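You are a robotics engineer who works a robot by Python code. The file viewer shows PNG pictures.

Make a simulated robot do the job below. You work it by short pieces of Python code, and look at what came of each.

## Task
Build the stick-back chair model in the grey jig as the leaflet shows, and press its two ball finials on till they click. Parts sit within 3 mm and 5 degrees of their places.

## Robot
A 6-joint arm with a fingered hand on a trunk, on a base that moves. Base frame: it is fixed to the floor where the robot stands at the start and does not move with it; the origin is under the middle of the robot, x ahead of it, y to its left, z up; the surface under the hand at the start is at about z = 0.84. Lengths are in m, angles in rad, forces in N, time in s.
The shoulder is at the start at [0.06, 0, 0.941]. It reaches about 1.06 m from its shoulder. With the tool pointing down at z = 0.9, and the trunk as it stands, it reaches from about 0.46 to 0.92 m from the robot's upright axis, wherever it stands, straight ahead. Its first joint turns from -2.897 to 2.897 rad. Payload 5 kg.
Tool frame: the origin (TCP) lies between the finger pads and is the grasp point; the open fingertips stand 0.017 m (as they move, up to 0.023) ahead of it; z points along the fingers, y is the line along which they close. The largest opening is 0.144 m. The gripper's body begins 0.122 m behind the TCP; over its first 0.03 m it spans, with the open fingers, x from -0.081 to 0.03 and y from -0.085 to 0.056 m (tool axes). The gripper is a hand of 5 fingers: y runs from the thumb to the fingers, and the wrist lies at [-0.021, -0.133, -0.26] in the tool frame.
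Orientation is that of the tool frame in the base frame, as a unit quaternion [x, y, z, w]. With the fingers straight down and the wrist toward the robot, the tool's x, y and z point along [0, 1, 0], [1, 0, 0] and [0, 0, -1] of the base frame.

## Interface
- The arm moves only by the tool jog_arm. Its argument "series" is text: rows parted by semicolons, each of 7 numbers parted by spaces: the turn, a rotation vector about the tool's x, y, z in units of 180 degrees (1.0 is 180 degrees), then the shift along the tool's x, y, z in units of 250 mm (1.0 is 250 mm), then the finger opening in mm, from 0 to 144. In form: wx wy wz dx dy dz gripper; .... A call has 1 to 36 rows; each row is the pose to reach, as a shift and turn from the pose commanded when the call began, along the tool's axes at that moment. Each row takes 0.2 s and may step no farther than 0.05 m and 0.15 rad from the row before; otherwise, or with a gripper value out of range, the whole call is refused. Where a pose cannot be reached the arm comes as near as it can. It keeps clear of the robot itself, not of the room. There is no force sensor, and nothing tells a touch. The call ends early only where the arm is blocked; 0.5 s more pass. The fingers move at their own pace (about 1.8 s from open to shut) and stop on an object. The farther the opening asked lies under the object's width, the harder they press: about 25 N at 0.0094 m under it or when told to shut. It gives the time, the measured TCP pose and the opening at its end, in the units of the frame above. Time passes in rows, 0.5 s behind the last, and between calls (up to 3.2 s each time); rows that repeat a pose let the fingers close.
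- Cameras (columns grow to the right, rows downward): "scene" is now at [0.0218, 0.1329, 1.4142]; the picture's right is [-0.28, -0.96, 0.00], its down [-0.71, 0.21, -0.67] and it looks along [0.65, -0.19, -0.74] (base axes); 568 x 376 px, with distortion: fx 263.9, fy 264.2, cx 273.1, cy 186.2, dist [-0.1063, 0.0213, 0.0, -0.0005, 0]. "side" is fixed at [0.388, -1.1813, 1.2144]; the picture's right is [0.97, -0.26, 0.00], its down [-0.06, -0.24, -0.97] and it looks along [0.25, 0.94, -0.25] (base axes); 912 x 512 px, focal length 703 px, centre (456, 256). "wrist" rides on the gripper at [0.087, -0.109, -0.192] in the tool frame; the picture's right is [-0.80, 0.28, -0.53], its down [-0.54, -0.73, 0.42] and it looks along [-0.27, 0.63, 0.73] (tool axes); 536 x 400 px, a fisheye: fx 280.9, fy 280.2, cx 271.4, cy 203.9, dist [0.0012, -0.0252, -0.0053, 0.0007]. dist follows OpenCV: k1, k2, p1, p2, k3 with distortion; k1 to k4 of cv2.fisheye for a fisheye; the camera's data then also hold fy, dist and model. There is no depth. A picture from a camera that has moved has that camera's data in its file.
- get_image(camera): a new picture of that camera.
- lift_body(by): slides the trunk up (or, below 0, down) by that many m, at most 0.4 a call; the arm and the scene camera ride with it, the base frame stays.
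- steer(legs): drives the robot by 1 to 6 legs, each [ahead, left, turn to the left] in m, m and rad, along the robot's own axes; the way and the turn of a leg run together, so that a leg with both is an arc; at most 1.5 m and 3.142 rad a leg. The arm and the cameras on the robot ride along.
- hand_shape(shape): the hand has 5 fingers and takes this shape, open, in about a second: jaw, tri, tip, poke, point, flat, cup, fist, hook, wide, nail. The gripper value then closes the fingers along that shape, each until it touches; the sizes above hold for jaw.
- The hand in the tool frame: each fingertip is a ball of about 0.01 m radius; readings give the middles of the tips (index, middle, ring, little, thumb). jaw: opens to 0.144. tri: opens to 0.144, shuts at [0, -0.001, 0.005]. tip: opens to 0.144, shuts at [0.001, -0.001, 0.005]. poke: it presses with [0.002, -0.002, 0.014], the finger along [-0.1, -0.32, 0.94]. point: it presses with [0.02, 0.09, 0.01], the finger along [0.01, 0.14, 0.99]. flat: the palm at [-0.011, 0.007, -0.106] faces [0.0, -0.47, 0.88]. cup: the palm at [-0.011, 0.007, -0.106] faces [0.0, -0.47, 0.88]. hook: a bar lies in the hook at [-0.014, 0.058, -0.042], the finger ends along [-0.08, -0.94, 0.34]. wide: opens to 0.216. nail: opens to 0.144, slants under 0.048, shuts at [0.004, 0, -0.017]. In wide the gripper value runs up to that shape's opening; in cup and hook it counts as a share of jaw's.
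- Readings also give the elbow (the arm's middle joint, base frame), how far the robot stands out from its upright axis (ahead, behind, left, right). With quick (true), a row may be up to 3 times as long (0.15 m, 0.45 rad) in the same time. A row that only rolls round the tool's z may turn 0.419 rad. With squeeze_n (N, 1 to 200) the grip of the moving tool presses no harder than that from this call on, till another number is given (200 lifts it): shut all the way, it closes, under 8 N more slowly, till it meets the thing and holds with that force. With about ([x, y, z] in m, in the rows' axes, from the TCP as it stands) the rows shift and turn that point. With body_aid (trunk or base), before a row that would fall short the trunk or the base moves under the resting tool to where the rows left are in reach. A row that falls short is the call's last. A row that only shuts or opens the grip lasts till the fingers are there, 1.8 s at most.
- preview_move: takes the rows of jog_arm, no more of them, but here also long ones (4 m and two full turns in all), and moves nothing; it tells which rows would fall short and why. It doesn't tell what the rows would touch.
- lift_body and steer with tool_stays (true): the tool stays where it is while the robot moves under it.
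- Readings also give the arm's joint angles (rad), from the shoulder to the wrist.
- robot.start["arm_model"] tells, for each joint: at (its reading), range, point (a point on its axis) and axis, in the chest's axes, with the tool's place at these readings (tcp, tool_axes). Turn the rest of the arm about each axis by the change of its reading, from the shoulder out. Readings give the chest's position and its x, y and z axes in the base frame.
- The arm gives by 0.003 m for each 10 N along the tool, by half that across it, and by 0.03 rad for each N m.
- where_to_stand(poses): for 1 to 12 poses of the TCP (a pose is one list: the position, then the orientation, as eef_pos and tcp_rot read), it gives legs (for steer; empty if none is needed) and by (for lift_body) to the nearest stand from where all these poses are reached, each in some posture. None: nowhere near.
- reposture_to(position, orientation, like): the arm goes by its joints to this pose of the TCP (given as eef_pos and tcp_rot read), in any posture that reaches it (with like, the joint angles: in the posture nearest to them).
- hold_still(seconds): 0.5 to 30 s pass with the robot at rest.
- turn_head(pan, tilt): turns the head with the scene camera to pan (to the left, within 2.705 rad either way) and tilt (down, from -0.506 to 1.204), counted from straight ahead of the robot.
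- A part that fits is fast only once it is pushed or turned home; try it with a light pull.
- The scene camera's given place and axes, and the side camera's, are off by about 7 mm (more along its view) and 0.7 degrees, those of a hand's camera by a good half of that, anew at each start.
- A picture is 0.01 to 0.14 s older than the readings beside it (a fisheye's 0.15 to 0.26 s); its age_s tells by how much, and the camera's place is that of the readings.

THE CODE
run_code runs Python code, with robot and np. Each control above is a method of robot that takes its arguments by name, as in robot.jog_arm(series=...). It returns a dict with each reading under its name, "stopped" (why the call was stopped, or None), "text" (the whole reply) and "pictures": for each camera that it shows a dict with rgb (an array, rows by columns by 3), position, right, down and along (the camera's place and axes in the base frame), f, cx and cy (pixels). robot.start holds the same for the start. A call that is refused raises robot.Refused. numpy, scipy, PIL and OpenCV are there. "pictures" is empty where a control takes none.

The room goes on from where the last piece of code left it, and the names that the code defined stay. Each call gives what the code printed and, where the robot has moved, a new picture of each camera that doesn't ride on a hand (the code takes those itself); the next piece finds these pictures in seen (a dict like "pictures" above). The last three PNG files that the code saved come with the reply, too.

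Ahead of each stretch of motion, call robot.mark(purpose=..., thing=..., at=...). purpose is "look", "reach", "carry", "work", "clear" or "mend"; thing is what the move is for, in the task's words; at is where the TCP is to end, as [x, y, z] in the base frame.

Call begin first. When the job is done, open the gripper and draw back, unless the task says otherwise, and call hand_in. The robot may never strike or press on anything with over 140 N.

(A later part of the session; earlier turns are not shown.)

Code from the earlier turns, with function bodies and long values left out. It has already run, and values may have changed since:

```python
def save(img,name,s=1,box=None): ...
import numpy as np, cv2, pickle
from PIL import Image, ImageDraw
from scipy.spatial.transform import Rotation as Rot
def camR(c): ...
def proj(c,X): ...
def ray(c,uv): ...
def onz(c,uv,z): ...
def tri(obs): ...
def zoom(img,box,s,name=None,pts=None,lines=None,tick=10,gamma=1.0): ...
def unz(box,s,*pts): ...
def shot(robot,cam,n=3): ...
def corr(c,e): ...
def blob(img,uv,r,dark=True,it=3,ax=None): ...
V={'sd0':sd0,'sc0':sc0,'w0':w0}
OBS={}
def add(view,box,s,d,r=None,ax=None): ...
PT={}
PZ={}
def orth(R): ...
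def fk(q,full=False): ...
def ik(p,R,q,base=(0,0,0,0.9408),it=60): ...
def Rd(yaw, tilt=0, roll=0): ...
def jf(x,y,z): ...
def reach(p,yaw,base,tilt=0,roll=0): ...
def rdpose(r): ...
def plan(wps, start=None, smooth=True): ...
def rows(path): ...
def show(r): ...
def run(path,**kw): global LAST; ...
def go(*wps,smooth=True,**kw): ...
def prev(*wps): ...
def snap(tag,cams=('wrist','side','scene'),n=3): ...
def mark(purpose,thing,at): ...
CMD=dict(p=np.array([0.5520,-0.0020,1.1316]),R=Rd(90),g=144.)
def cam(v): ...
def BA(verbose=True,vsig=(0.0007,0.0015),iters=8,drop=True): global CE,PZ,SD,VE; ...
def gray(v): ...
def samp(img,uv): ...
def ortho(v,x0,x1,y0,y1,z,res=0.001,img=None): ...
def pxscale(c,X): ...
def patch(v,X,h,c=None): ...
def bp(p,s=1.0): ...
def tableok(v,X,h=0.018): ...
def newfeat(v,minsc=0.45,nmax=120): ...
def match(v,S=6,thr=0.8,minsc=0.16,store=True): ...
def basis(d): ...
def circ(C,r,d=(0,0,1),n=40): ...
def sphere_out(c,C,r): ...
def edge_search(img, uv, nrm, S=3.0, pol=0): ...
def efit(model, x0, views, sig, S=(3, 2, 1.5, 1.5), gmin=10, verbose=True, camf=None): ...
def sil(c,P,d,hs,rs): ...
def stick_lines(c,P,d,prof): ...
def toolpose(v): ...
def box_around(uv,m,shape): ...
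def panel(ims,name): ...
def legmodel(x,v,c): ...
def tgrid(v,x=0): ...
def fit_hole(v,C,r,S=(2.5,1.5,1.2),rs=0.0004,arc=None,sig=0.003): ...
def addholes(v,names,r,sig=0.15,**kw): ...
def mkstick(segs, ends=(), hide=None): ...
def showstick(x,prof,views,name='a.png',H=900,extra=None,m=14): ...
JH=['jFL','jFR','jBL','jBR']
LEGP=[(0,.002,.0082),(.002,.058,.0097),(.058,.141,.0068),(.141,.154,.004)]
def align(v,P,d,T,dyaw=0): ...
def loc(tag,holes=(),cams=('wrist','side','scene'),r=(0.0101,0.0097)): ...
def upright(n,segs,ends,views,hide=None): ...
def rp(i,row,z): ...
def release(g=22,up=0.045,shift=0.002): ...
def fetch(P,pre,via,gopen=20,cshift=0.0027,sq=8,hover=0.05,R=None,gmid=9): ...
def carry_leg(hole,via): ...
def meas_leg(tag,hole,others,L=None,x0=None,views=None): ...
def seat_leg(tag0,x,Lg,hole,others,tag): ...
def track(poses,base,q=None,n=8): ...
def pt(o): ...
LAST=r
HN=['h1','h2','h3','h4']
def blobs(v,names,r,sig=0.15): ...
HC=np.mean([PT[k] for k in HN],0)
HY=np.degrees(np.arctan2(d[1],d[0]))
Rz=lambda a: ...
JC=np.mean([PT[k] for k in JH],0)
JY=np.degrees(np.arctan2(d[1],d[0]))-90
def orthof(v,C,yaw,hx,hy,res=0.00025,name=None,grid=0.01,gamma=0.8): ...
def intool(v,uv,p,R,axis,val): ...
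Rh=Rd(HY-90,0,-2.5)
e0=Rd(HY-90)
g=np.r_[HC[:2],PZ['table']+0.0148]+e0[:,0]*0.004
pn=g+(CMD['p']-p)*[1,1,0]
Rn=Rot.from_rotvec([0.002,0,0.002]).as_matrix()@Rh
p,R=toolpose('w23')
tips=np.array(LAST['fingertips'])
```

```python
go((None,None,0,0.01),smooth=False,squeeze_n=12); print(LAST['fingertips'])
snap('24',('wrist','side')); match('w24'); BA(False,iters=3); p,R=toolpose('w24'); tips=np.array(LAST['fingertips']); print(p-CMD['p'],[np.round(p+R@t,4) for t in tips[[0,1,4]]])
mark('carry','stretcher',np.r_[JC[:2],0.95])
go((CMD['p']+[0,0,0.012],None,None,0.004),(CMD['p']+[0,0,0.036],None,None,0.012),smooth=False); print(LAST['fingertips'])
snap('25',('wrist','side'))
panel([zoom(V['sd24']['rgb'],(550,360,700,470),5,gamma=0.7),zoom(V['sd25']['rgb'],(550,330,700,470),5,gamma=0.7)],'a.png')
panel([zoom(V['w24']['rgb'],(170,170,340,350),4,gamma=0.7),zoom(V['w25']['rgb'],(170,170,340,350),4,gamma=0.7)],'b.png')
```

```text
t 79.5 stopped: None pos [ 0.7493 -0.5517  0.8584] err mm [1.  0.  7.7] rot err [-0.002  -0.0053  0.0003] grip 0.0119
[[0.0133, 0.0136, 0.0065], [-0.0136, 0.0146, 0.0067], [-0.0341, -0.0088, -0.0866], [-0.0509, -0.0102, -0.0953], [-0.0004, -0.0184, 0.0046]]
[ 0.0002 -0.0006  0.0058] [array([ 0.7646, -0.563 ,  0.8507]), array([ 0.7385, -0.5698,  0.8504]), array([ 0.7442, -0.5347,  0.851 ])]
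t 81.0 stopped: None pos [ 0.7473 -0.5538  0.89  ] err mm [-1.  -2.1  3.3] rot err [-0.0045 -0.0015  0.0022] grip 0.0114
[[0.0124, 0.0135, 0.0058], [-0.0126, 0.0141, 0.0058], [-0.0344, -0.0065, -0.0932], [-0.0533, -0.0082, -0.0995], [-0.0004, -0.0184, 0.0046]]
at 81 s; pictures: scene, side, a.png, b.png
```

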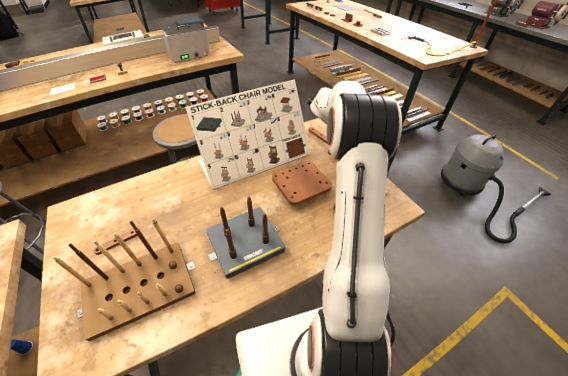

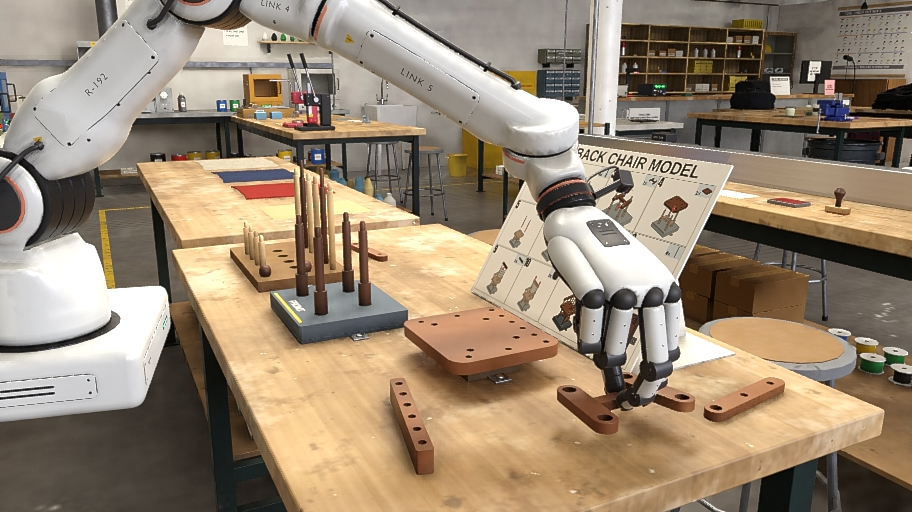

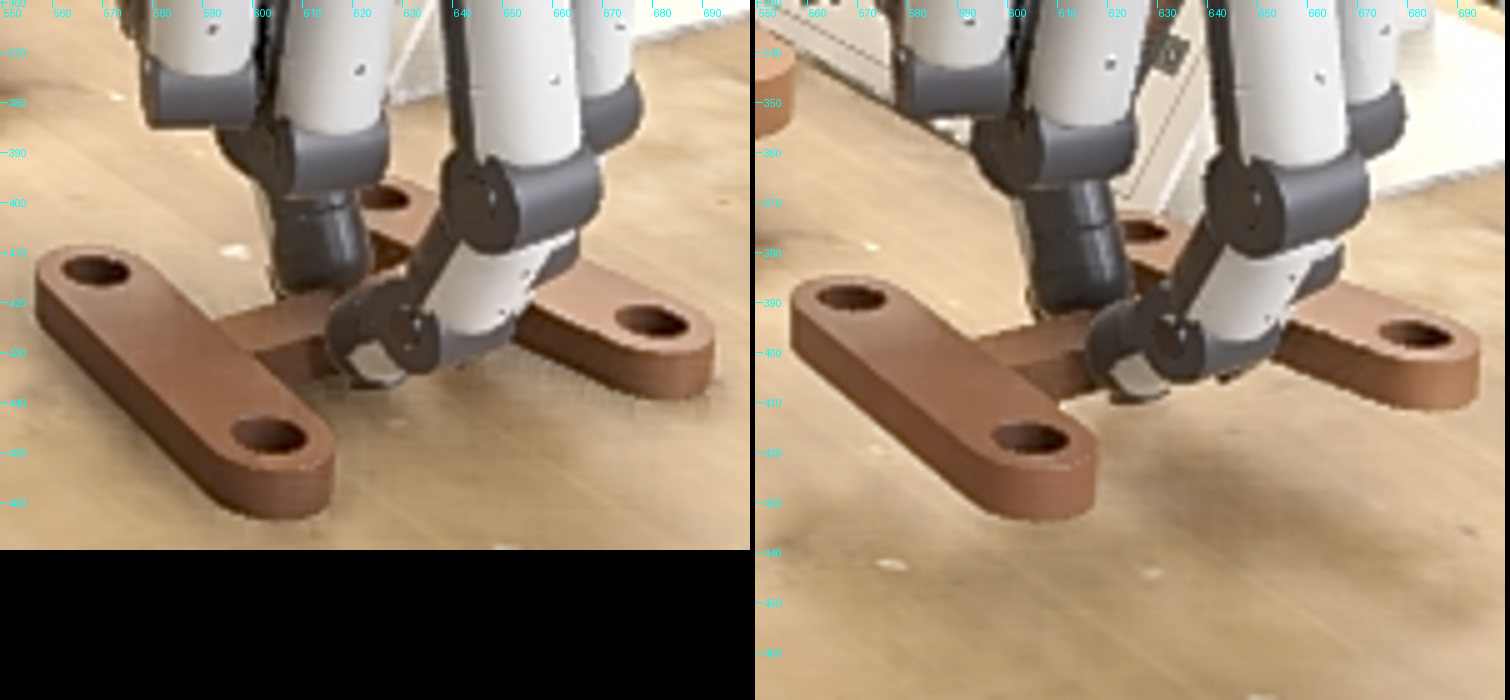

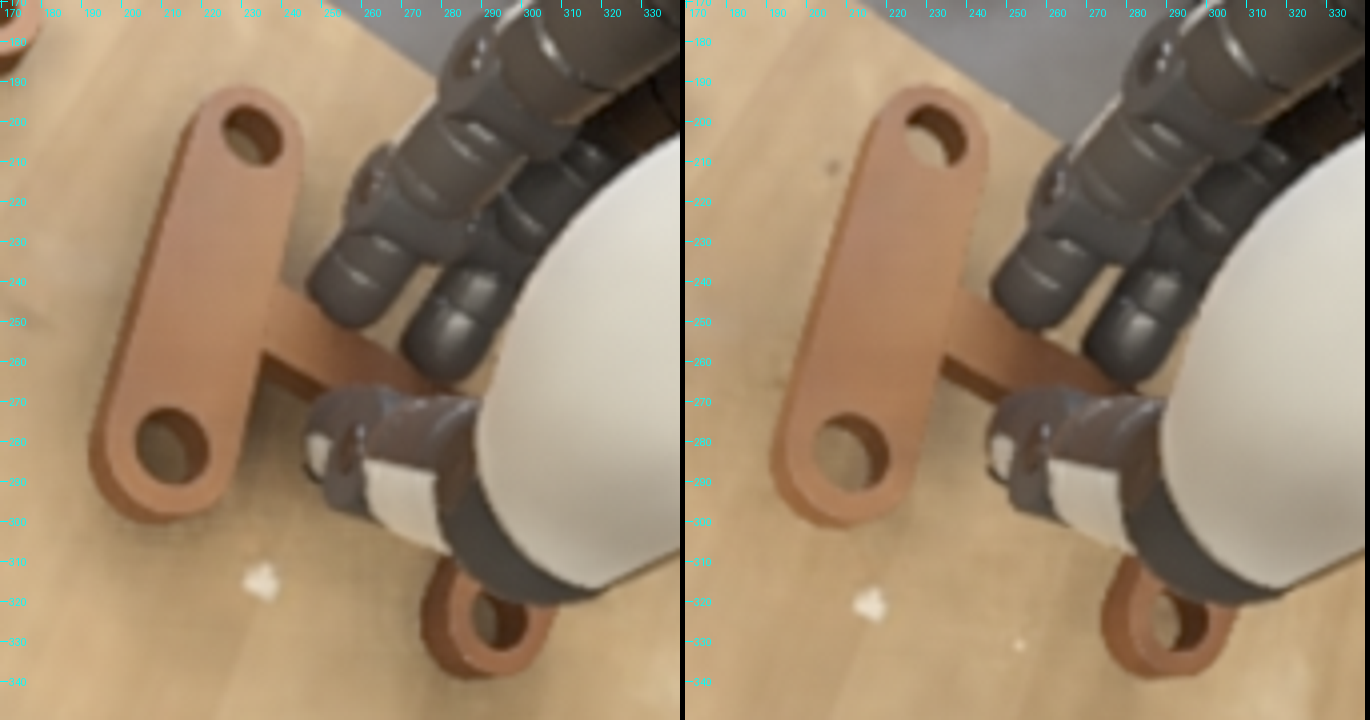

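```python
lib8=r'''
def e_circle(cx,cy,r,z=0,n=28,a0=0,a1=360,hole=True):
    t=np.radians(np.linspace(a0,a1,n,endpoint=(a1-a0<360))); e=np.stack([np.cos(t),np.sin(t),0*t],1)
    return np.array([cx,cy,z])+r*e,(-e if hole else e)
def e_line(a,b,z=0,step=0.003):
    a=np.array(a,float); b=np.array(b,float); L=np.linalg.norm(b-a); t=np.linspace(0,1,max(int(L/step),2))[:,None]; d=(b-a)/L
    P=a+t*(b-a); return np.c_[P,np.full(len(P),z)],np.tile([d[1],-d[0],0],(len(P),1))   # outward normal to the right of a->b
def e_slot(a,b,r):
    a=np.array(a,float); b=np.array(b,float); d=(b-a)/np.linalg.norm(b-a); n=np.array([d[1],-d[0]]); an=np.degrees(np.arctan2(d[1],d[0]))
    return [e_line(a+r*n,b+r*n),e_line(b-r*n,a-r*n),e_circle(*b,r,n=12,a0=an-90,a1=an+90,hole=False),e_circle(*a,r,n=12,a0=an+90,a1=an+270,hole=False)]
def mkpart(holes,outline,th,keep=None):
    Ph=np.concatenate([h[0] for h in holes]); Nh=np.concatenate([h[1] for h in holes]); Po=np.concatenate([h[0] for h in outline]); No=np.concatenate([h[1] for h in outline])
    if keep is not None: k=keep(Po); Po,No=Po[k],No[k]
    return dict(P=np.r_[Ph,Po,Po-[0,0,th]],N=np.r_[Nh,No,No],kind=np.r_[np.zeros(len(Ph)),np.ones(len(Po)),np.full(len(Po),2)],th=th)
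def woodish(col): return (col[...,0]>1.27*col[...,1])&(col[...,0]>45)
def fit_part(part,T,Rp,views,sig=(0.003,0.03),S=(3,2,1.5,1.2),wts=None,sel=None,verbose=True):
    T0,R0=np.array(T,float),Rp.copy(); x=np.zeros(6); sg=np.repeat(sig,3) if len(sig)==2 else np.array(sig); cs={v:cam(v) for v in views}
    W=lambda x,P:P@(Rot.from_rotvec(x[3:]).as_matrix()@R0).T+T0+x[:3]
    for s in S:
        D={}
        for v in views:
            c=cs[v]; img=np.asarray(V[v]['rgb'],np.float32); Rn=Rot.from_rotvec(x[3:]).as_matrix()@R0
            X=W(x,part['P']); N=part['N']@Rn.T; tg=np.cross(Rn[:,2],N); uv=proj(c,X); t2=proj(c,X+1e-4*tg)-uv; n=np.stack([-t2[:,1],t2[:,0]],1); n/=np.linalg.norm(n,axis=1)[:,None]+1e-12
            n*=np.sign(((proj(c,X+1e-4*N)-uv)*n).sum(1))[:,None]
            w=c['position']-X; w/=np.linalg.norm(w,axis=1)[:,None]; facing=(N*w).sum(1)
            ok=(part['kind']<2)|(facing>0.15)
            if sel and v in sel: ok&=sel[v](part['P'],part['kind'])
            off,g=edge_search(img,uv,n,s); e=uv+off[:,None]*n
            ok&=(g>9)&woodish(samp(img,(e-1.5*n)[:,None,:])[:,0])
            D[v]=(part['P'][ok],e[ok],n[ok],np.clip(g[ok]/30,0,1)*(wts or {}).get(v,1))
        res=lambda x:np.concatenate([((proj(cs[v],W(x,D[v][0]))-D[v][1])*D[v][2]).sum(1)*D[v][3]/0.3 for v in views if len(D[v][0])])
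        for it in range(5):
            r=res(x); J=np.stack([(res(x+1e-6*e)-r)/1e-6 for e in np.eye(6)],1); w=1/(1+r*r/(s*s))
            H=J.T@(J*w[:,None])+np.diag(1/sg**2); x=x-np.linalg.solve(H,J.T@(w*r)+x/sg**2)
    Rn=Rot.from_rotvec(x[3:]).as_matrix()@R0; globals()['PD']=D
    if verbose: print('part at',T0+x[:3],'yaw %.2f'%np.degrees(np.arctan2(Rn[1,0],Rn[0,0])),'up',Rn[:2,2],'sd',np.round(np.sqrt(np.diag(np.linalg.inv(H)))*1000,2),[len(D[v][0]) for v in views],'med %.2f'%(np.median(np.abs(res(x)))*.3))
    return T0+x[:3],Rn
def showpart(part,T,Rp,views,name='a.png',extra=None,W=780,H=800,m=10):
    ims=[]
    for v in views:
        c=cam(v); uv=proj(c,part['P']@Rp.T+T); bx=box_around(uv,m,V[v]['rgb'].shape); s=int(max(2,min(H/(bx[3]-bx[1]),W/(bx[2]-bx[0]),12)))
        im=zoom(V[v]['rgb'],bx,s,gamma=0.75,tick=20,lines=[proj(c,e) for e in extra] if extra else None); d=ImageDraw.Draw(im)
        for P,col in [(part['P'][part['kind']<2],(0,120,255)),(PD[v][0] if v in PD else np.zeros((0,3)),(255,255,0))]:
            if len(P):
                for q in proj(c,P@Rp.T+T): u,w=(q[0]-bx[0]+.5)*s-.5,(q[1]-bx[1]+.5)*s-.5; d.ellipse([u-1,w-1,u+1,w+1],fill=col)
        ims.append(im)
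    panel(ims,name)
def place(v,T,Rp,Tt,Rt):
    p,R=toolpose(v); c=V[v]['cmd']; Rc=Rt@Rp.T
    return c['p']+np.asarray(Tt)-(p+Rc@(T-p)),Rc@c['R']
'''
open('lib8.py','w').write(lib8); exec(lib8)
LH=[(-.037,.052),(-.037,-.052),(.037,.04),(.037,-.04)]
HP=mkpart([e_circle(*h,.0076) for h in LH],e_slot(LH[0],LH[2],.013)+e_slot(LH[1],LH[3],.013)+[e_line((.008,-.029),(.008,.029)),e_line((-.008,.03),(-.008,-.03))],.012,keep=lambda P:~((np.abs(P[:,0])<.011)&(np.abs(P[:,1])>.0305)&(np.abs(P[:,1])<.04)))
T,Rp=fit_part(HP,HC,Rz(HY),['w20','sd0'])
match('w25'); BA(False,iters=3); p,R=toolpose('w25'); print(p-CMD['p']); p24,R24=toolpose('w24')
T,Rp=fit_part(HP,HC+p-p24+[0,0.003,0],Rz(HY),['w25','sd25'],S=(4,3,2,1.5,1.2))
showpart(HP,T,Rp,['w25','sd25']); Tin,Rin=R.T@(T-p),R.T@Rp; print(Tin)
```

```text
part at [ 0.7429 -0.5547  0.8518] yaw 102.24 up [-0.0005  0.0001] sd [0.02 0.03 0.03 0.77 0.57 0.53] [278, 324] med 0.19
[-0.0016 -0.0034  0.0018]
part at [ 0.7403 -0.5535  0.8837] yaw 102.76 up [-0.0011  0.0404] sd [0.03 0.04 0.03 0.89 0.57 0.63] [218, 266] med 0.21
[-0.0059 -0.0032  0.0046]
at 81 s; pictures: a.png
```

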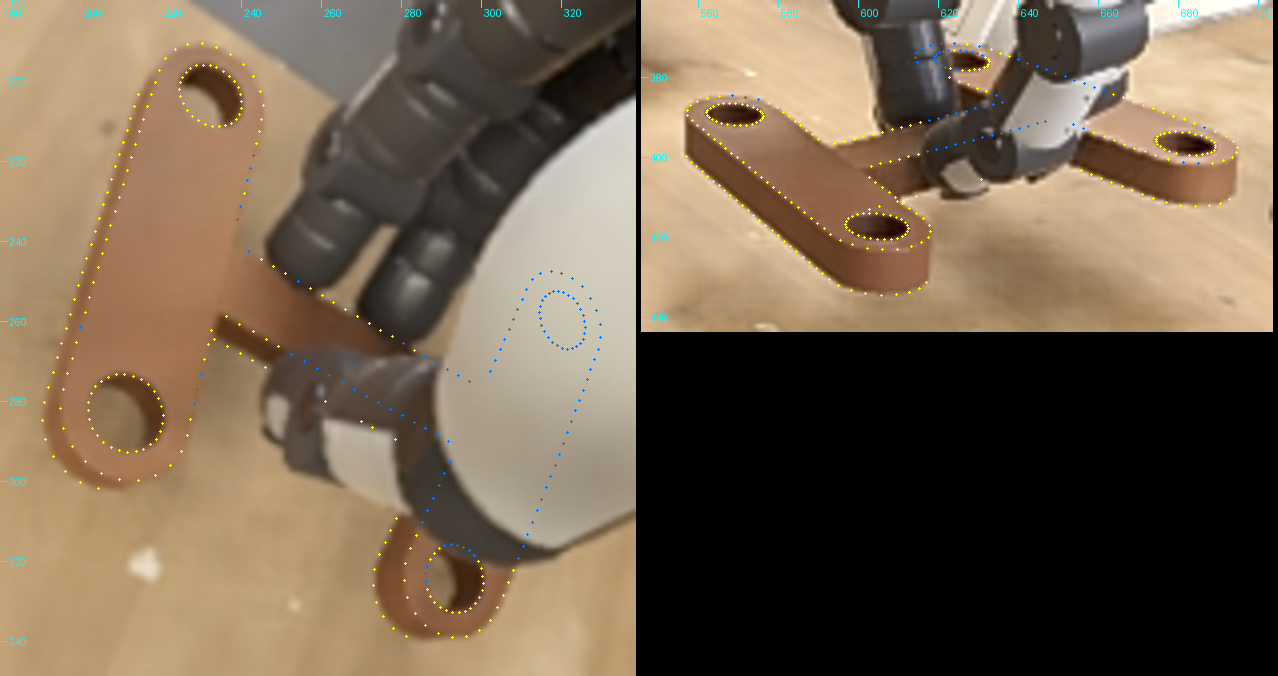

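```python
JC=np.mean([PT[k] for k in JH],0); ZJ=JC[2]; print(JC,np.mean([PT[k] for k in HN],0))
def jf(x,y,z): return np.r_[JC[:2]+(Rz(JY)@[x,y,0])[:2],z]
LT={}
def legfit(views,hmax=.138,verbose=True):
    for n in JH:
        m=mkstick([(.025,.055,.0097),(.062,hmax,.0068)]+([(.143,.151,.004)] if hmax>.137 else []))
        x=efit(m,[*PT[n][:2],ZJ-.022,0,0,0],views,[.0006,.0006,.0001,.02,.02,.0003],S=(2.5,1.5,1.2),verbose=False); LT[n]=x
        if verbose: print(n,'top off mm',np.round((x[:2]+x[3:5]*.15-PT[n][:2])*1000,2),'slope',x[3:5])
legfit(['w19','sd20','sc19'])
showstick(LT['jFR'],LEGP,['w19','sd20','sc19'],'b.png')
pn,Rn=place('w25',T,Rp,np.r_[JC[:2],1.020],Rz(JY)); pn=pn-(CMD['p']-p)*0.7
print(pn,np.degrees(Rot.from_matrix(Rn@CMD['R'].T).as_rotvec()))
Rm=CMD['R']@Rot.from_rotvec(Rot.from_matrix(CMD['R'].T@Rn).as_rotvec()*0.1).as_matrix()
wps=[(CMD['p']+[-0.02,0.03,0.07],Rm,None,0.03),(pn+[0.04,-0.08,0.02],Rm@Rot.from_rotvec(Rot.from_matrix(Rm.T@Rn).as_rotvec()*0.85).as_matrix(),None,0.035),(pn+[0,0,0.02],Rn,None,0.025),(pn,None,None,0.008)]
prev(*wps)
```

```text
[ 0.4813 -0.0954  0.8678] [ 0.7429 -0.5546  0.8519]
jFL top off mm [0.02 0.21] slope [0.0047 0.0001]
jFR top off mm [0.36 0.49] slope [0.0012 0.0019]
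jBL top off mm [-0.05 -0.14] slope [0.0036 0.0002]
jBR top off mm [-0.05 -0.97] slope [ 0.0012 -0.0079]
[ 0.4798 -0.1008  1.0242] [  1.8572  -1.788  -90.9538]
24 every row is in reach
fingertips at the last pose, as now bent (base frame): [[0.47, -0.116, 1.02], [0.464, -0.092, 1.019], [0.48, -0.064, 1.118], [0.477, -0.046, 1.125], [0.497, -0.097, 1.022]]
at 81 s; pictures: scene, side, b.png
```

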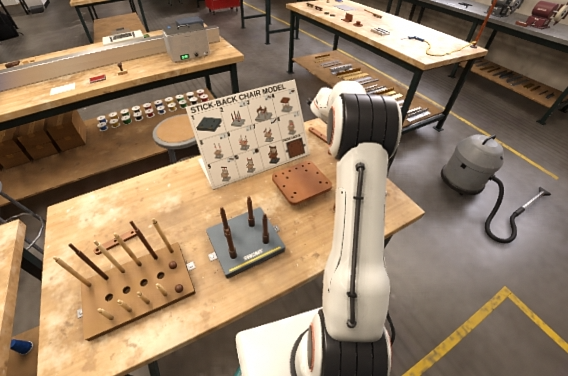

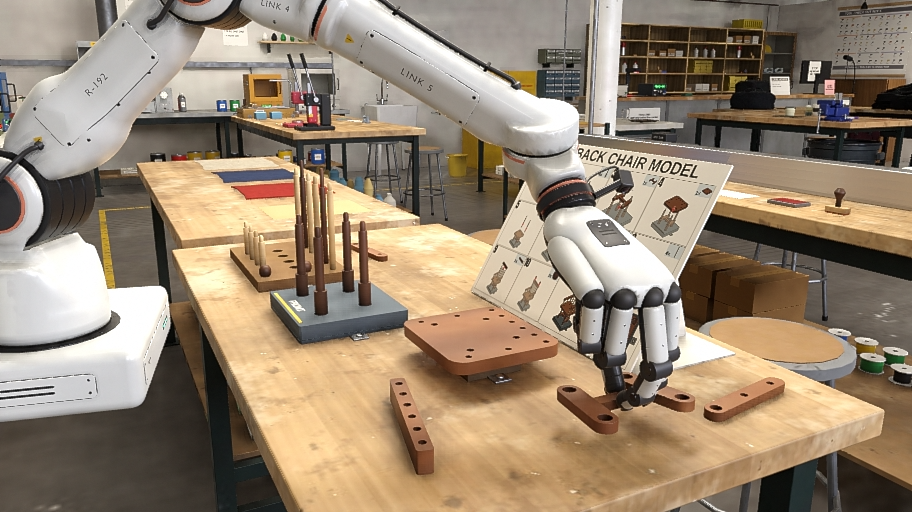

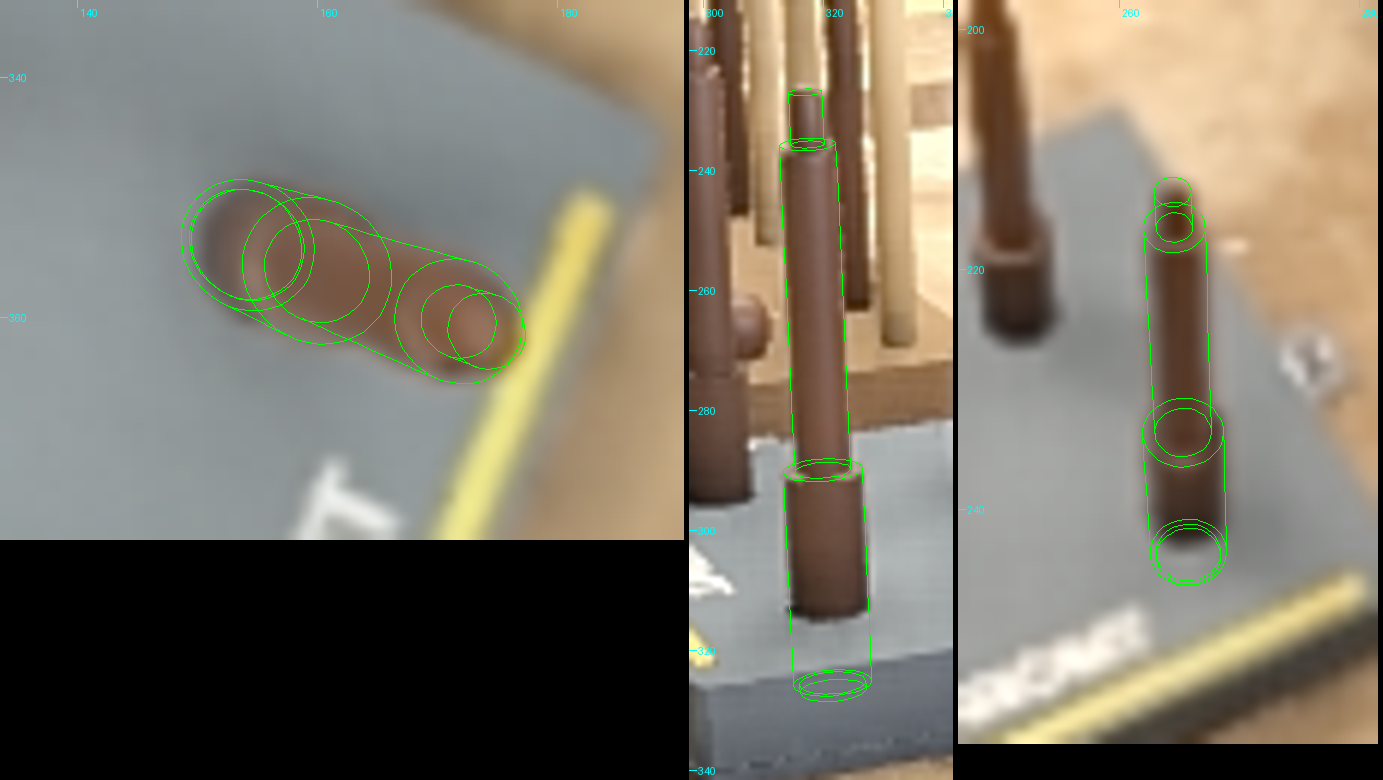

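```python
go(*wps)
p,R=loc('26'); print(newfeat('w26',0.4)); 
for v in ['w0','w4','w19','sc0','w10','w12']: match(v)
BA(False,iters=3); p,R=toolpose('w26'); print(p-CMD['p'],LAST['fingertips'])
T,Rp=fit_part(HP,p+R@Tin,R@Rin,['w26','sd26'],S=(4,3,2,1.5,1.2)); print('off',(T-JC)*1000,JY,R.T@(T-p))
showpart(HP,T,Rp,['w26','sd26'],extra=[circ(np.r_[PT[n][:2],z],r) for n in JH for z,r in [(ZJ+.132,.004),(ZJ+.118,.0068)]],m=25)
zoom(V['w26']['rgb'],(0,0,536,400),2,'b.png',tick=50,pts=[v[0] for k,v in OBS.items() if k[0]=='w26'])
```

```text
t 86.6 stopped: None pos [ 0.4792 -0.1013  1.0253] err mm [-0.6 -0.5  1.1] rot err [-0.0039  0.007   0.0006] grip 0.0119
matches [38, 77] tcp [ 0.478  -0.1014  1.0244] act-cmd [-1.9 -0.7  0.2] [-0.0042  0.005   0.0002]
11
[-0.0019 -0.0007  0.0002] [[0.0125, 0.0141, 0.006], [-0.0126, 0.0141, 0.0058], [-0.0356, -0.0064, -0.093], [-0.0533, -0.0082, -0.0995], [0.0011, -0.0172, 0.0034]]
part at [ 0.479  -0.0948  1.0189] yaw 11.29 up [-0.0261  0.0016] sd [0.05 0.04 0.05 0.99 1.34 0.93] [223, 186] med 0.23
off [ -2.2672   0.5471 151.059 ] 11.779382298555603 [-0.0064 -0.0024  0.0054]
at 87 s; pictures: scene, side, a.png, b.png
```

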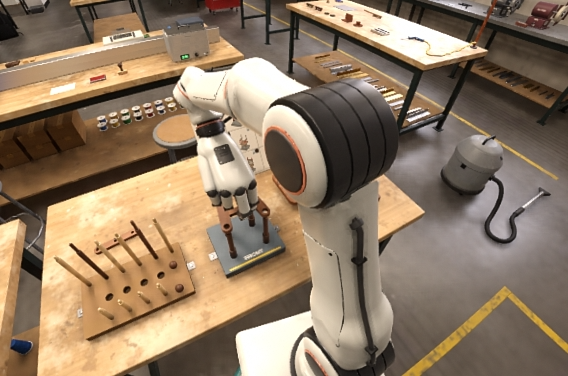

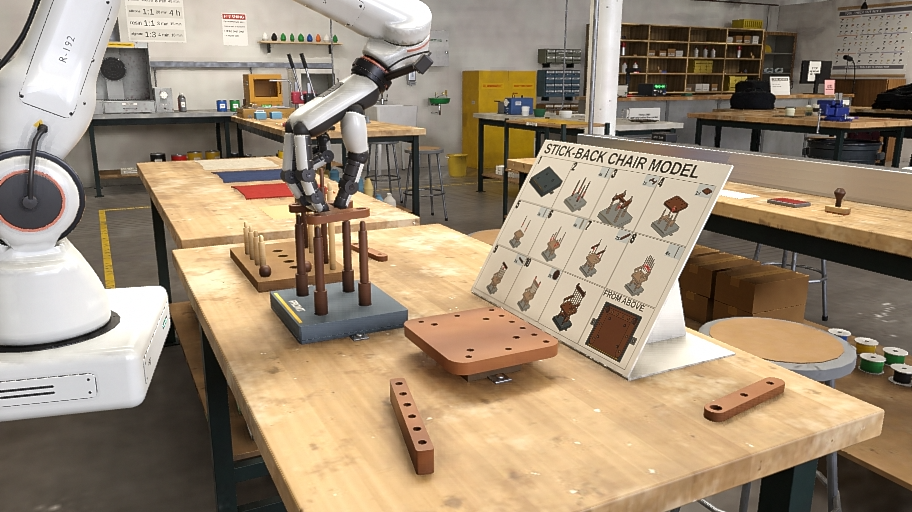

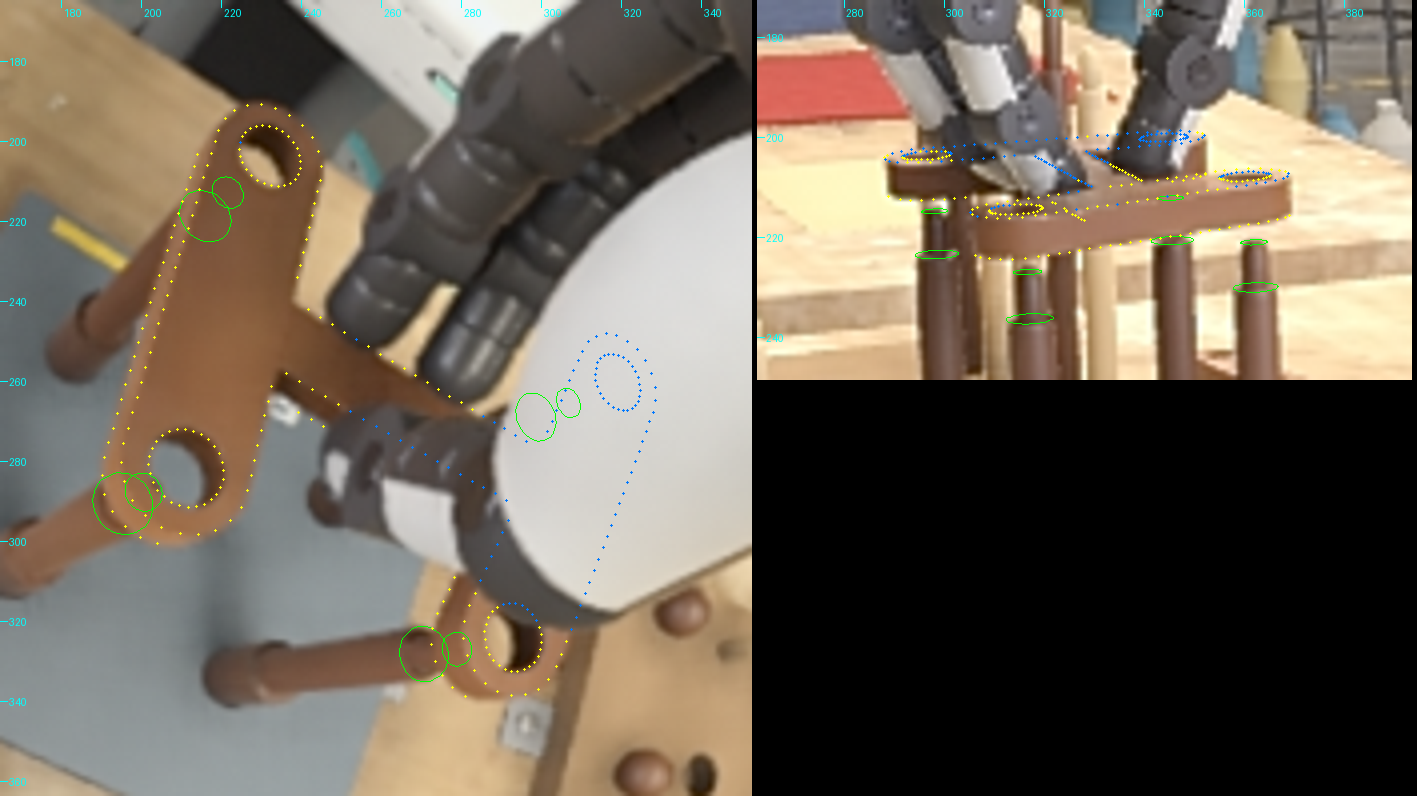

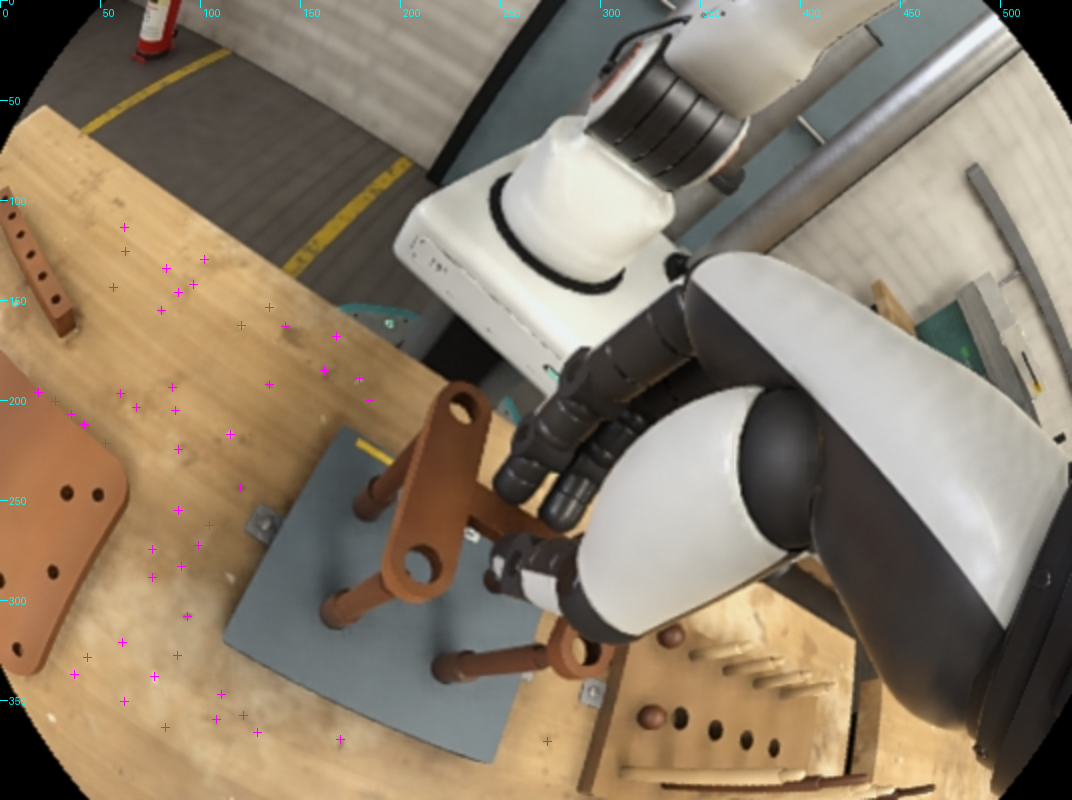

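```python
blobs('w26',['sFR','sAR','sMR','sP_R'],0.0045); BA(False,iters=3); JC=np.mean([PT[k] for k in JH],0); ZJ=JC[2]
legfit(['w19','w26','sd20','sc19'],hmax=.125)
def legtarget(h=.14):
    A=np.array([[*LH[i]] for i in range(4)]); B=np.array([LT[n][:2]+LT[n][3:5]*h for n in ['jFL','jFR','jBL','jBR']])
    c=B.mean(0); Bc=B-c; a=np.arctan2((A[:,0]*Bc[:,1]-A[:,1]*Bc[:,0]).sum(),(A*Bc).sum()); print('target',c,np.degrees(a),'misfit',np.round((Bc-A@Rz(np.degrees(a))[:2,:2].T)*1000,2).tolist()); return c,np.degrees(a)
c2,a2=legtarget()
T,Rp=fit_part(HP,T,Rp,['w26','sd26'],S=(1.5,1.2))
pn,Rn=place('w26',T,Rp,np.r_[c2,1.003],Rz(a2)); print(pn-CMD['p'])
go((np.r_[pn[:2],CMD['p'][2]-0.003],Rn,None,0.003),(pn,None,None,0.005),smooth=False)
p,R=loc('27'); 
T,Rp=fit_part(HP,np.r_[c2,1.003],Rz(a2),['w27','sd27']); print('off',(T[:2]-c2)*1000,a2,R.T@(T-p))
legfit(['w27','sd27','sc27'],hmax=.125); c2,a2=legtarget()
showpart(HP,T,Rp,['w27','sd27'],extra=[circ(np.r_[LT[n][:2]+LT[n][3:5]*.15,z],r) for n in JH for z,r in [(ZJ+.132,.004),(ZJ+.118,.0068)]],m=25)
```

```text
out w26 sFR
out w26 sAR
out w26 sMR
out w26 sP_R
jFL top off mm [-0.18  0.21] slope [ 0.0024 -0.0001]
jFR top off mm [0.31 0.16] slope [0.001  0.0023]
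jBL top off mm [-0.17 -0.53] slope [ 0.0017 -0.0048]
jBR top off mm [ 0.23 -0.11] slope [ 0.0038 -0.002 ]
target [ 0.4808 -0.0959] 11.752236829892516 misfit [[-0.24, 0.36], [0.33, 0.21], [-0.17, -0.38], [0.08, -0.18]]
part at [ 0.479  -0.0948  1.0189] yaw 11.28 up [-0.0258  0.001 ] sd [0.05 0.04 0.05 0.98 1.31 0.92] [222, 187] med 0.21
[ 0.002  -0.0011 -0.0158]
t 87.9 stopped: None pos [ 0.4833 -0.1015  1.0088] err mm [1.4 0.3 0.5] rot err [-0.0051 -0.0004 -0.0006] grip 0.0119
matches [42, 76] tcp [ 0.4814 -0.1018  1.0101] act-cmd [-0.5 -0.   1.8] [-0.0041 -0.0017 -0.0007]
part at [ 0.4818 -0.0954  1.0035] yaw 11.75 up [-0.0052 -0.0017] sd [0.05 0.04 0.05 1.05 1.34 0.98] [221, 195] med 0.27
off [1.0413 0.5149] 11.752236829892516 [-0.0063 -0.0019  0.0066]
jFL top off mm [-0.21  0.23] slope [0.0023 0.0007]
jFR top off mm [ 0.41 -0.32] slope [ 0.0017 -0.0034]
jBL top off mm [-0.01 -0.34] slope [ 0.0028 -0.0024]
jBR top off mm [0.15 0.07] slope [ 0.0026 -0.0017]
target [ 0.4812 -0.0957] 11.837240934543923 misfit [[-0.25, 0.46], [0.31, -0.17], [0.01, -0.24], [-0.06, -0.06]]
at 88 s; pictures: scene, side, a.png
```

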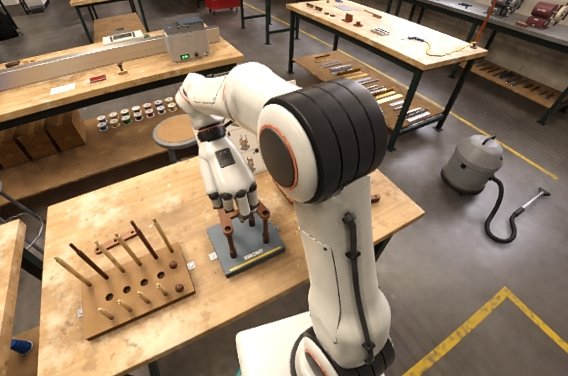

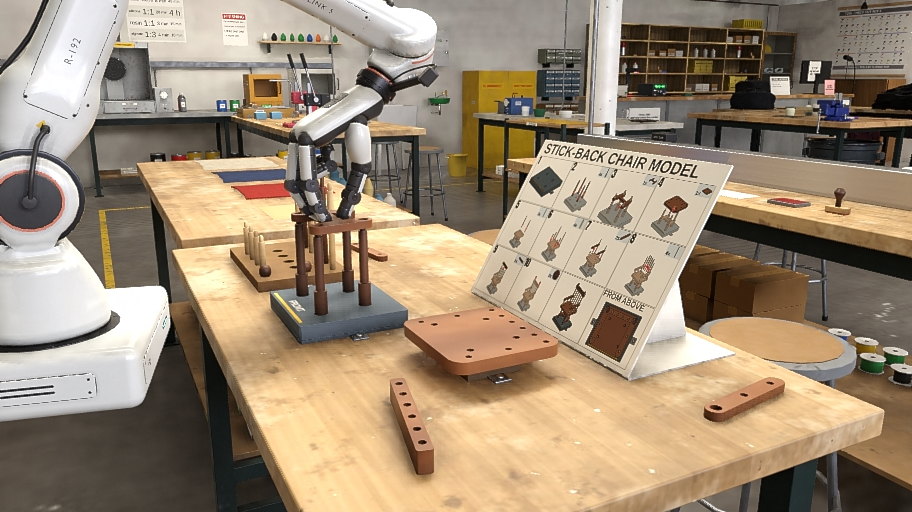

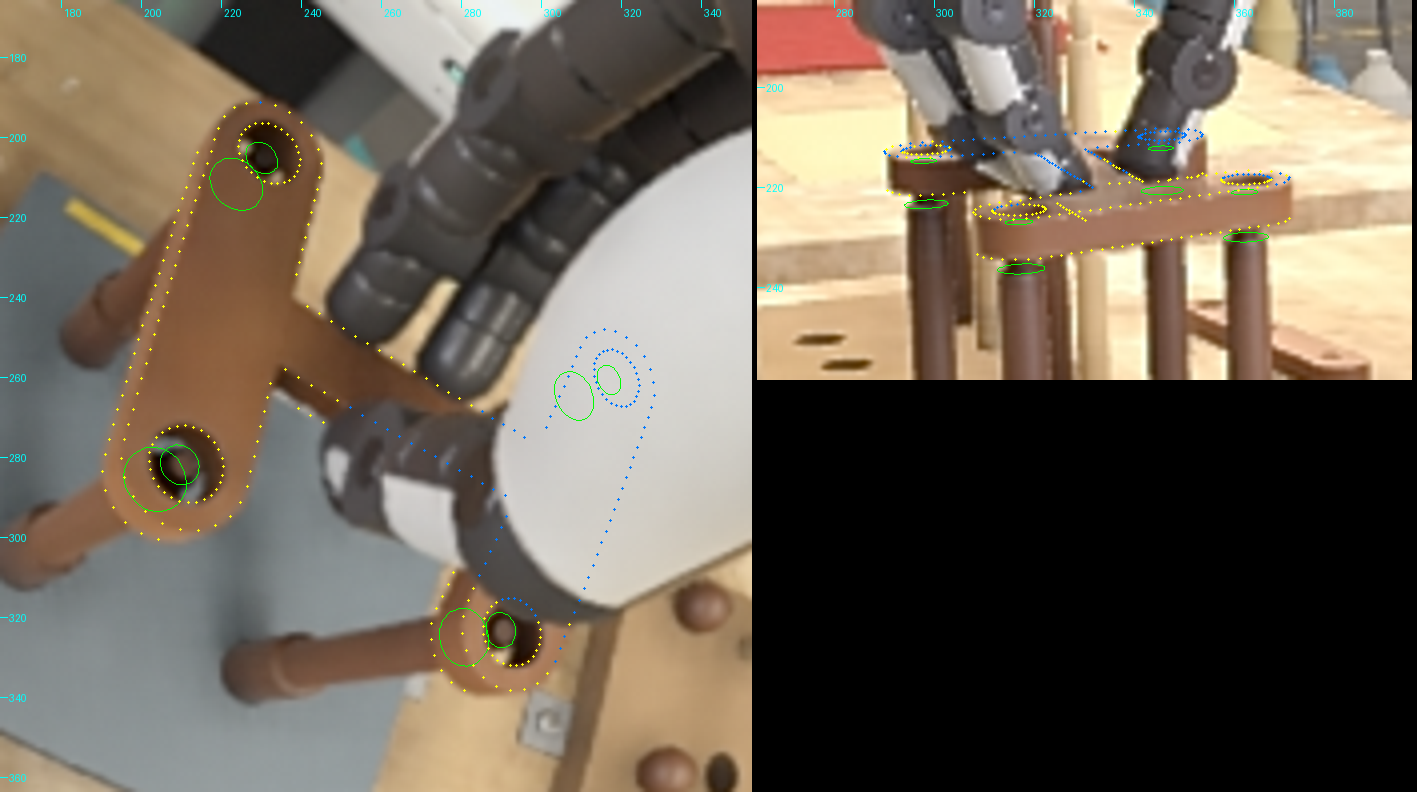

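```python
pn,Rn=place('w27',T,Rp,np.r_[c2,0.993],Rz(a2)); print(pn-CMD['p'])
go((np.r_[pn[:2],CMD['p'][2]-0.002],Rn,None,0.003),(pn,None,None,0.003),smooth=False)
p,R=loc('28',cams=('wrist','side')); 
T,Rp=fit_part(HP,np.r_[c2,0.994],Rz(a2),['w28','sd28']); print('off',(T[:2]-c2)*1000,a2,R.T@(T-p))
showpart(HP,T,Rp,['w28','sd28'],m=25)
```

```text
[-0.0006 -0.0003 -0.0105]
t 89.0 stopped: None pos [ 0.4814 -0.103   1.0032] err mm [ 0.1 -0.9  5.3] rot err [-0.0034 -0.0055 -0.0021] grip 0.0127
matches [40] tcp [ 0.4811 -0.103   1.002 ] act-cmd [-0.2 -0.9  4.1] [-0.0027 -0.007  -0.0036]
part at [ 0.4819 -0.0969  0.9976] yaw 11.43 up [-0.0419 -0.0559] sd [0.05 0.04 0.06 1.07 1.28 0.89] [221, 176] med 0.20
off [ 0.6594 -1.1892] 11.837240934543923 [-0.0058 -0.0021  0.0043]
at 89 s; pictures: scene, side, a.png
```

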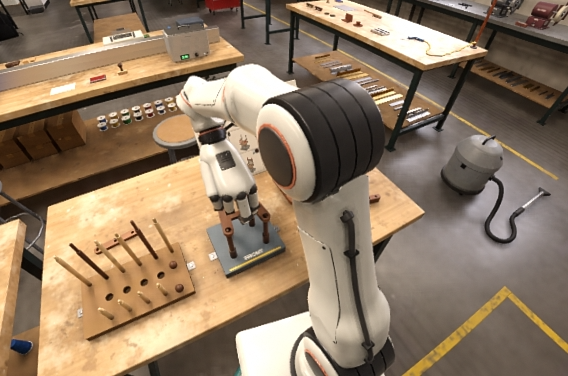

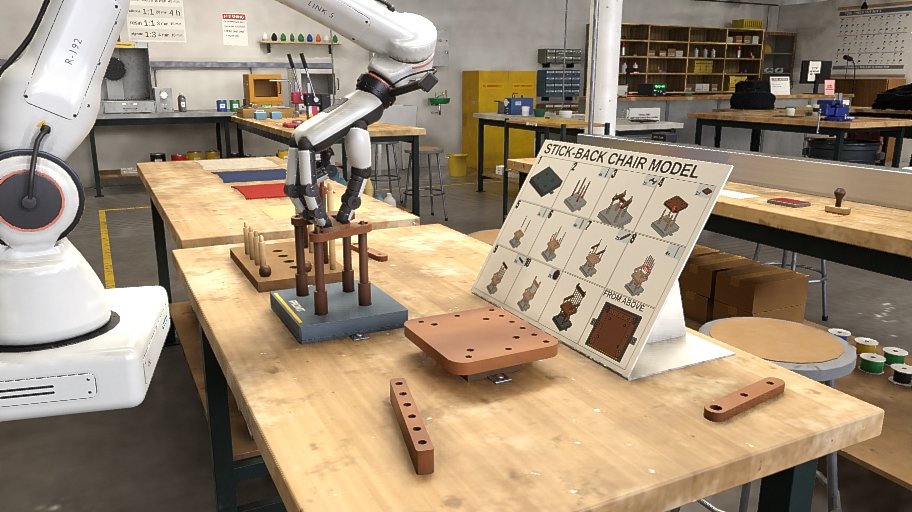

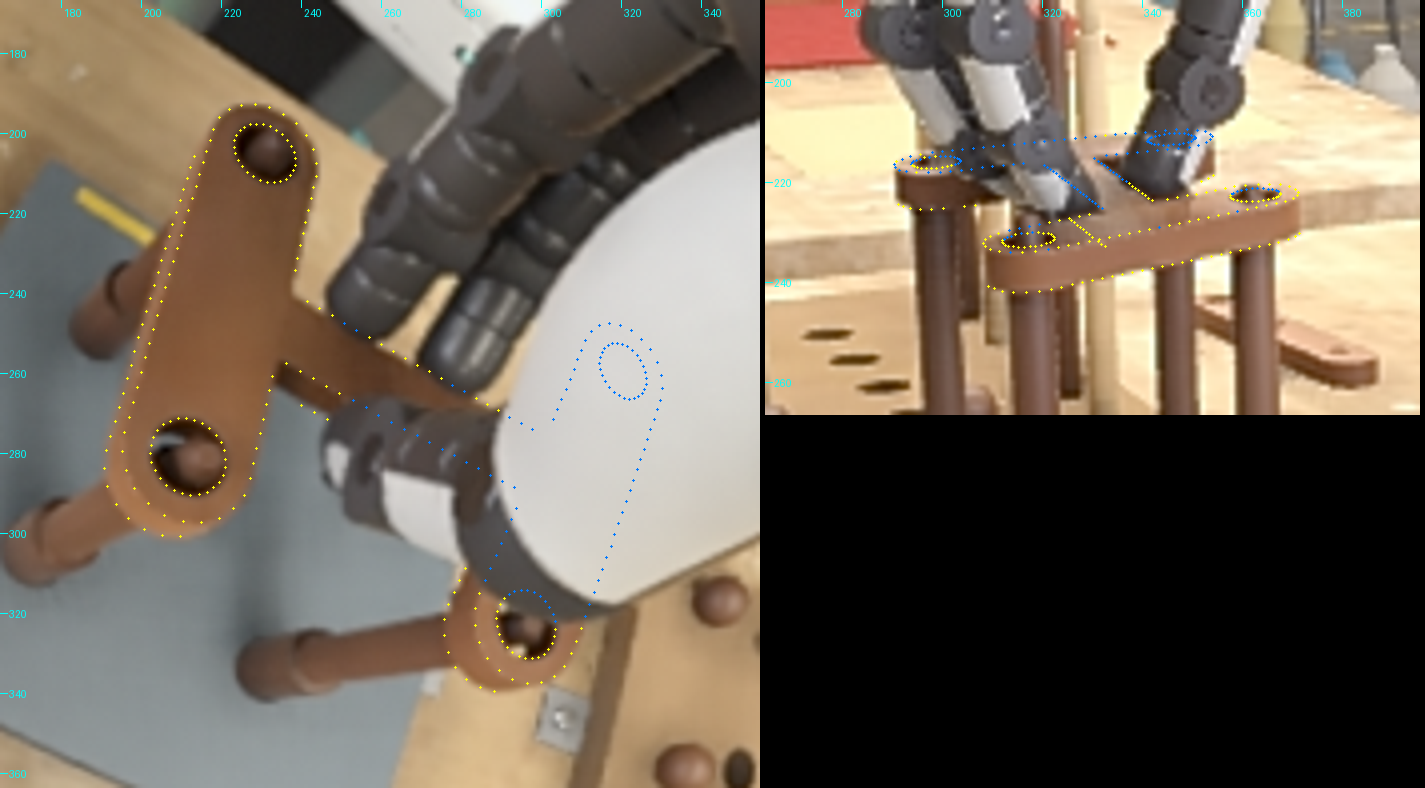

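```python
mark('mend','stretcher',CMD['p']+[0,0,0.005])
go((CMD['p']+[0,0,0.004],None,None,0.004),(CMD['p']+[-0.0003,0.0008,0.0055],None,None,0.004),smooth=False)
def measH(tag,T,Rp,c=('wrist','side','scene')):
    global c2,a2
    p,R=loc(tag,cams=c)
    T,Rp=fit_part(HP,T,Rp,['w'+tag,'sd'+tag]); print('in hand',R.T@(T-p))
    legfit(['w'+tag,'sd'+tag,'sc'+tag],hmax=.125,verbose=False); c2,a2=legtarget()
    for n,h in zip(['jFL','jFR','jBL','jBR'],LH):
        B=T+Rp@[*h,-.012]; x=LT[n]; print(n,'hole - leg',np.round((B[:2]-x[:2]-x[3:5]*(B[2]-x[2]))*1000,2),'above shoulder %.1f'%((B[2]-ZJ-.118)*1000),'lean',np.round(x[3:5]*140,2))
    showpart(HP,T,Rp,['w'+tag,'sd'+tag],extra=[circ(np.r_[LT[n][:2]+LT[n][3:5]*.15,z],r) for n in JH for z,r in [(ZJ+.132,.003)]],m=25); return T,Rp
T,Rp=measH('29',T+[0,0,0.002],Rp)
```

```text
t 89.7 stopped: None pos [ 0.4818 -0.1021  1.0055] err mm [ 0.8 -0.8  2.1] rot err [-0.0021 -0.004  -0.0022] grip 0.0127
matches [40, 76] tcp [ 0.48   -0.1025  1.0032] act-cmd [-1.  -1.2 -0.2] [-0.0034 -0.0053 -0.0022]
part at [ 0.4813 -0.0965  0.9987] yaw 11.42 up [-0.0306 -0.0195] sd [0.05 0.03 0.05 1.   1.29 0.91] [224, 175] med 0.19
in hand [-0.0057 -0.0026  0.0044]
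target [ 0.4807 -0.0952] 12.013060212021248 misfit [[-1.0, 1.05], [0.49, -0.41], [0.4, -0.6], [0.11, -0.03]]
jFL hole - leg [ 2.35 -1.57] above shoulder 0.4 lean [-1.09  0.97]
jFR hole - leg [-0.16 -0.32] above shoulder -1.0 lean [ 0.26 -0.86]
jBL hole - leg [ 0.94 -0.7 ] above shoulder 2.7 lean [ 0.24 -0.17]
jBR hole - leg [ 0.45 -1.44] above shoulder 1.7 lean [0.21 0.49]
at 90 s; pictures: scene, side, a.png
```

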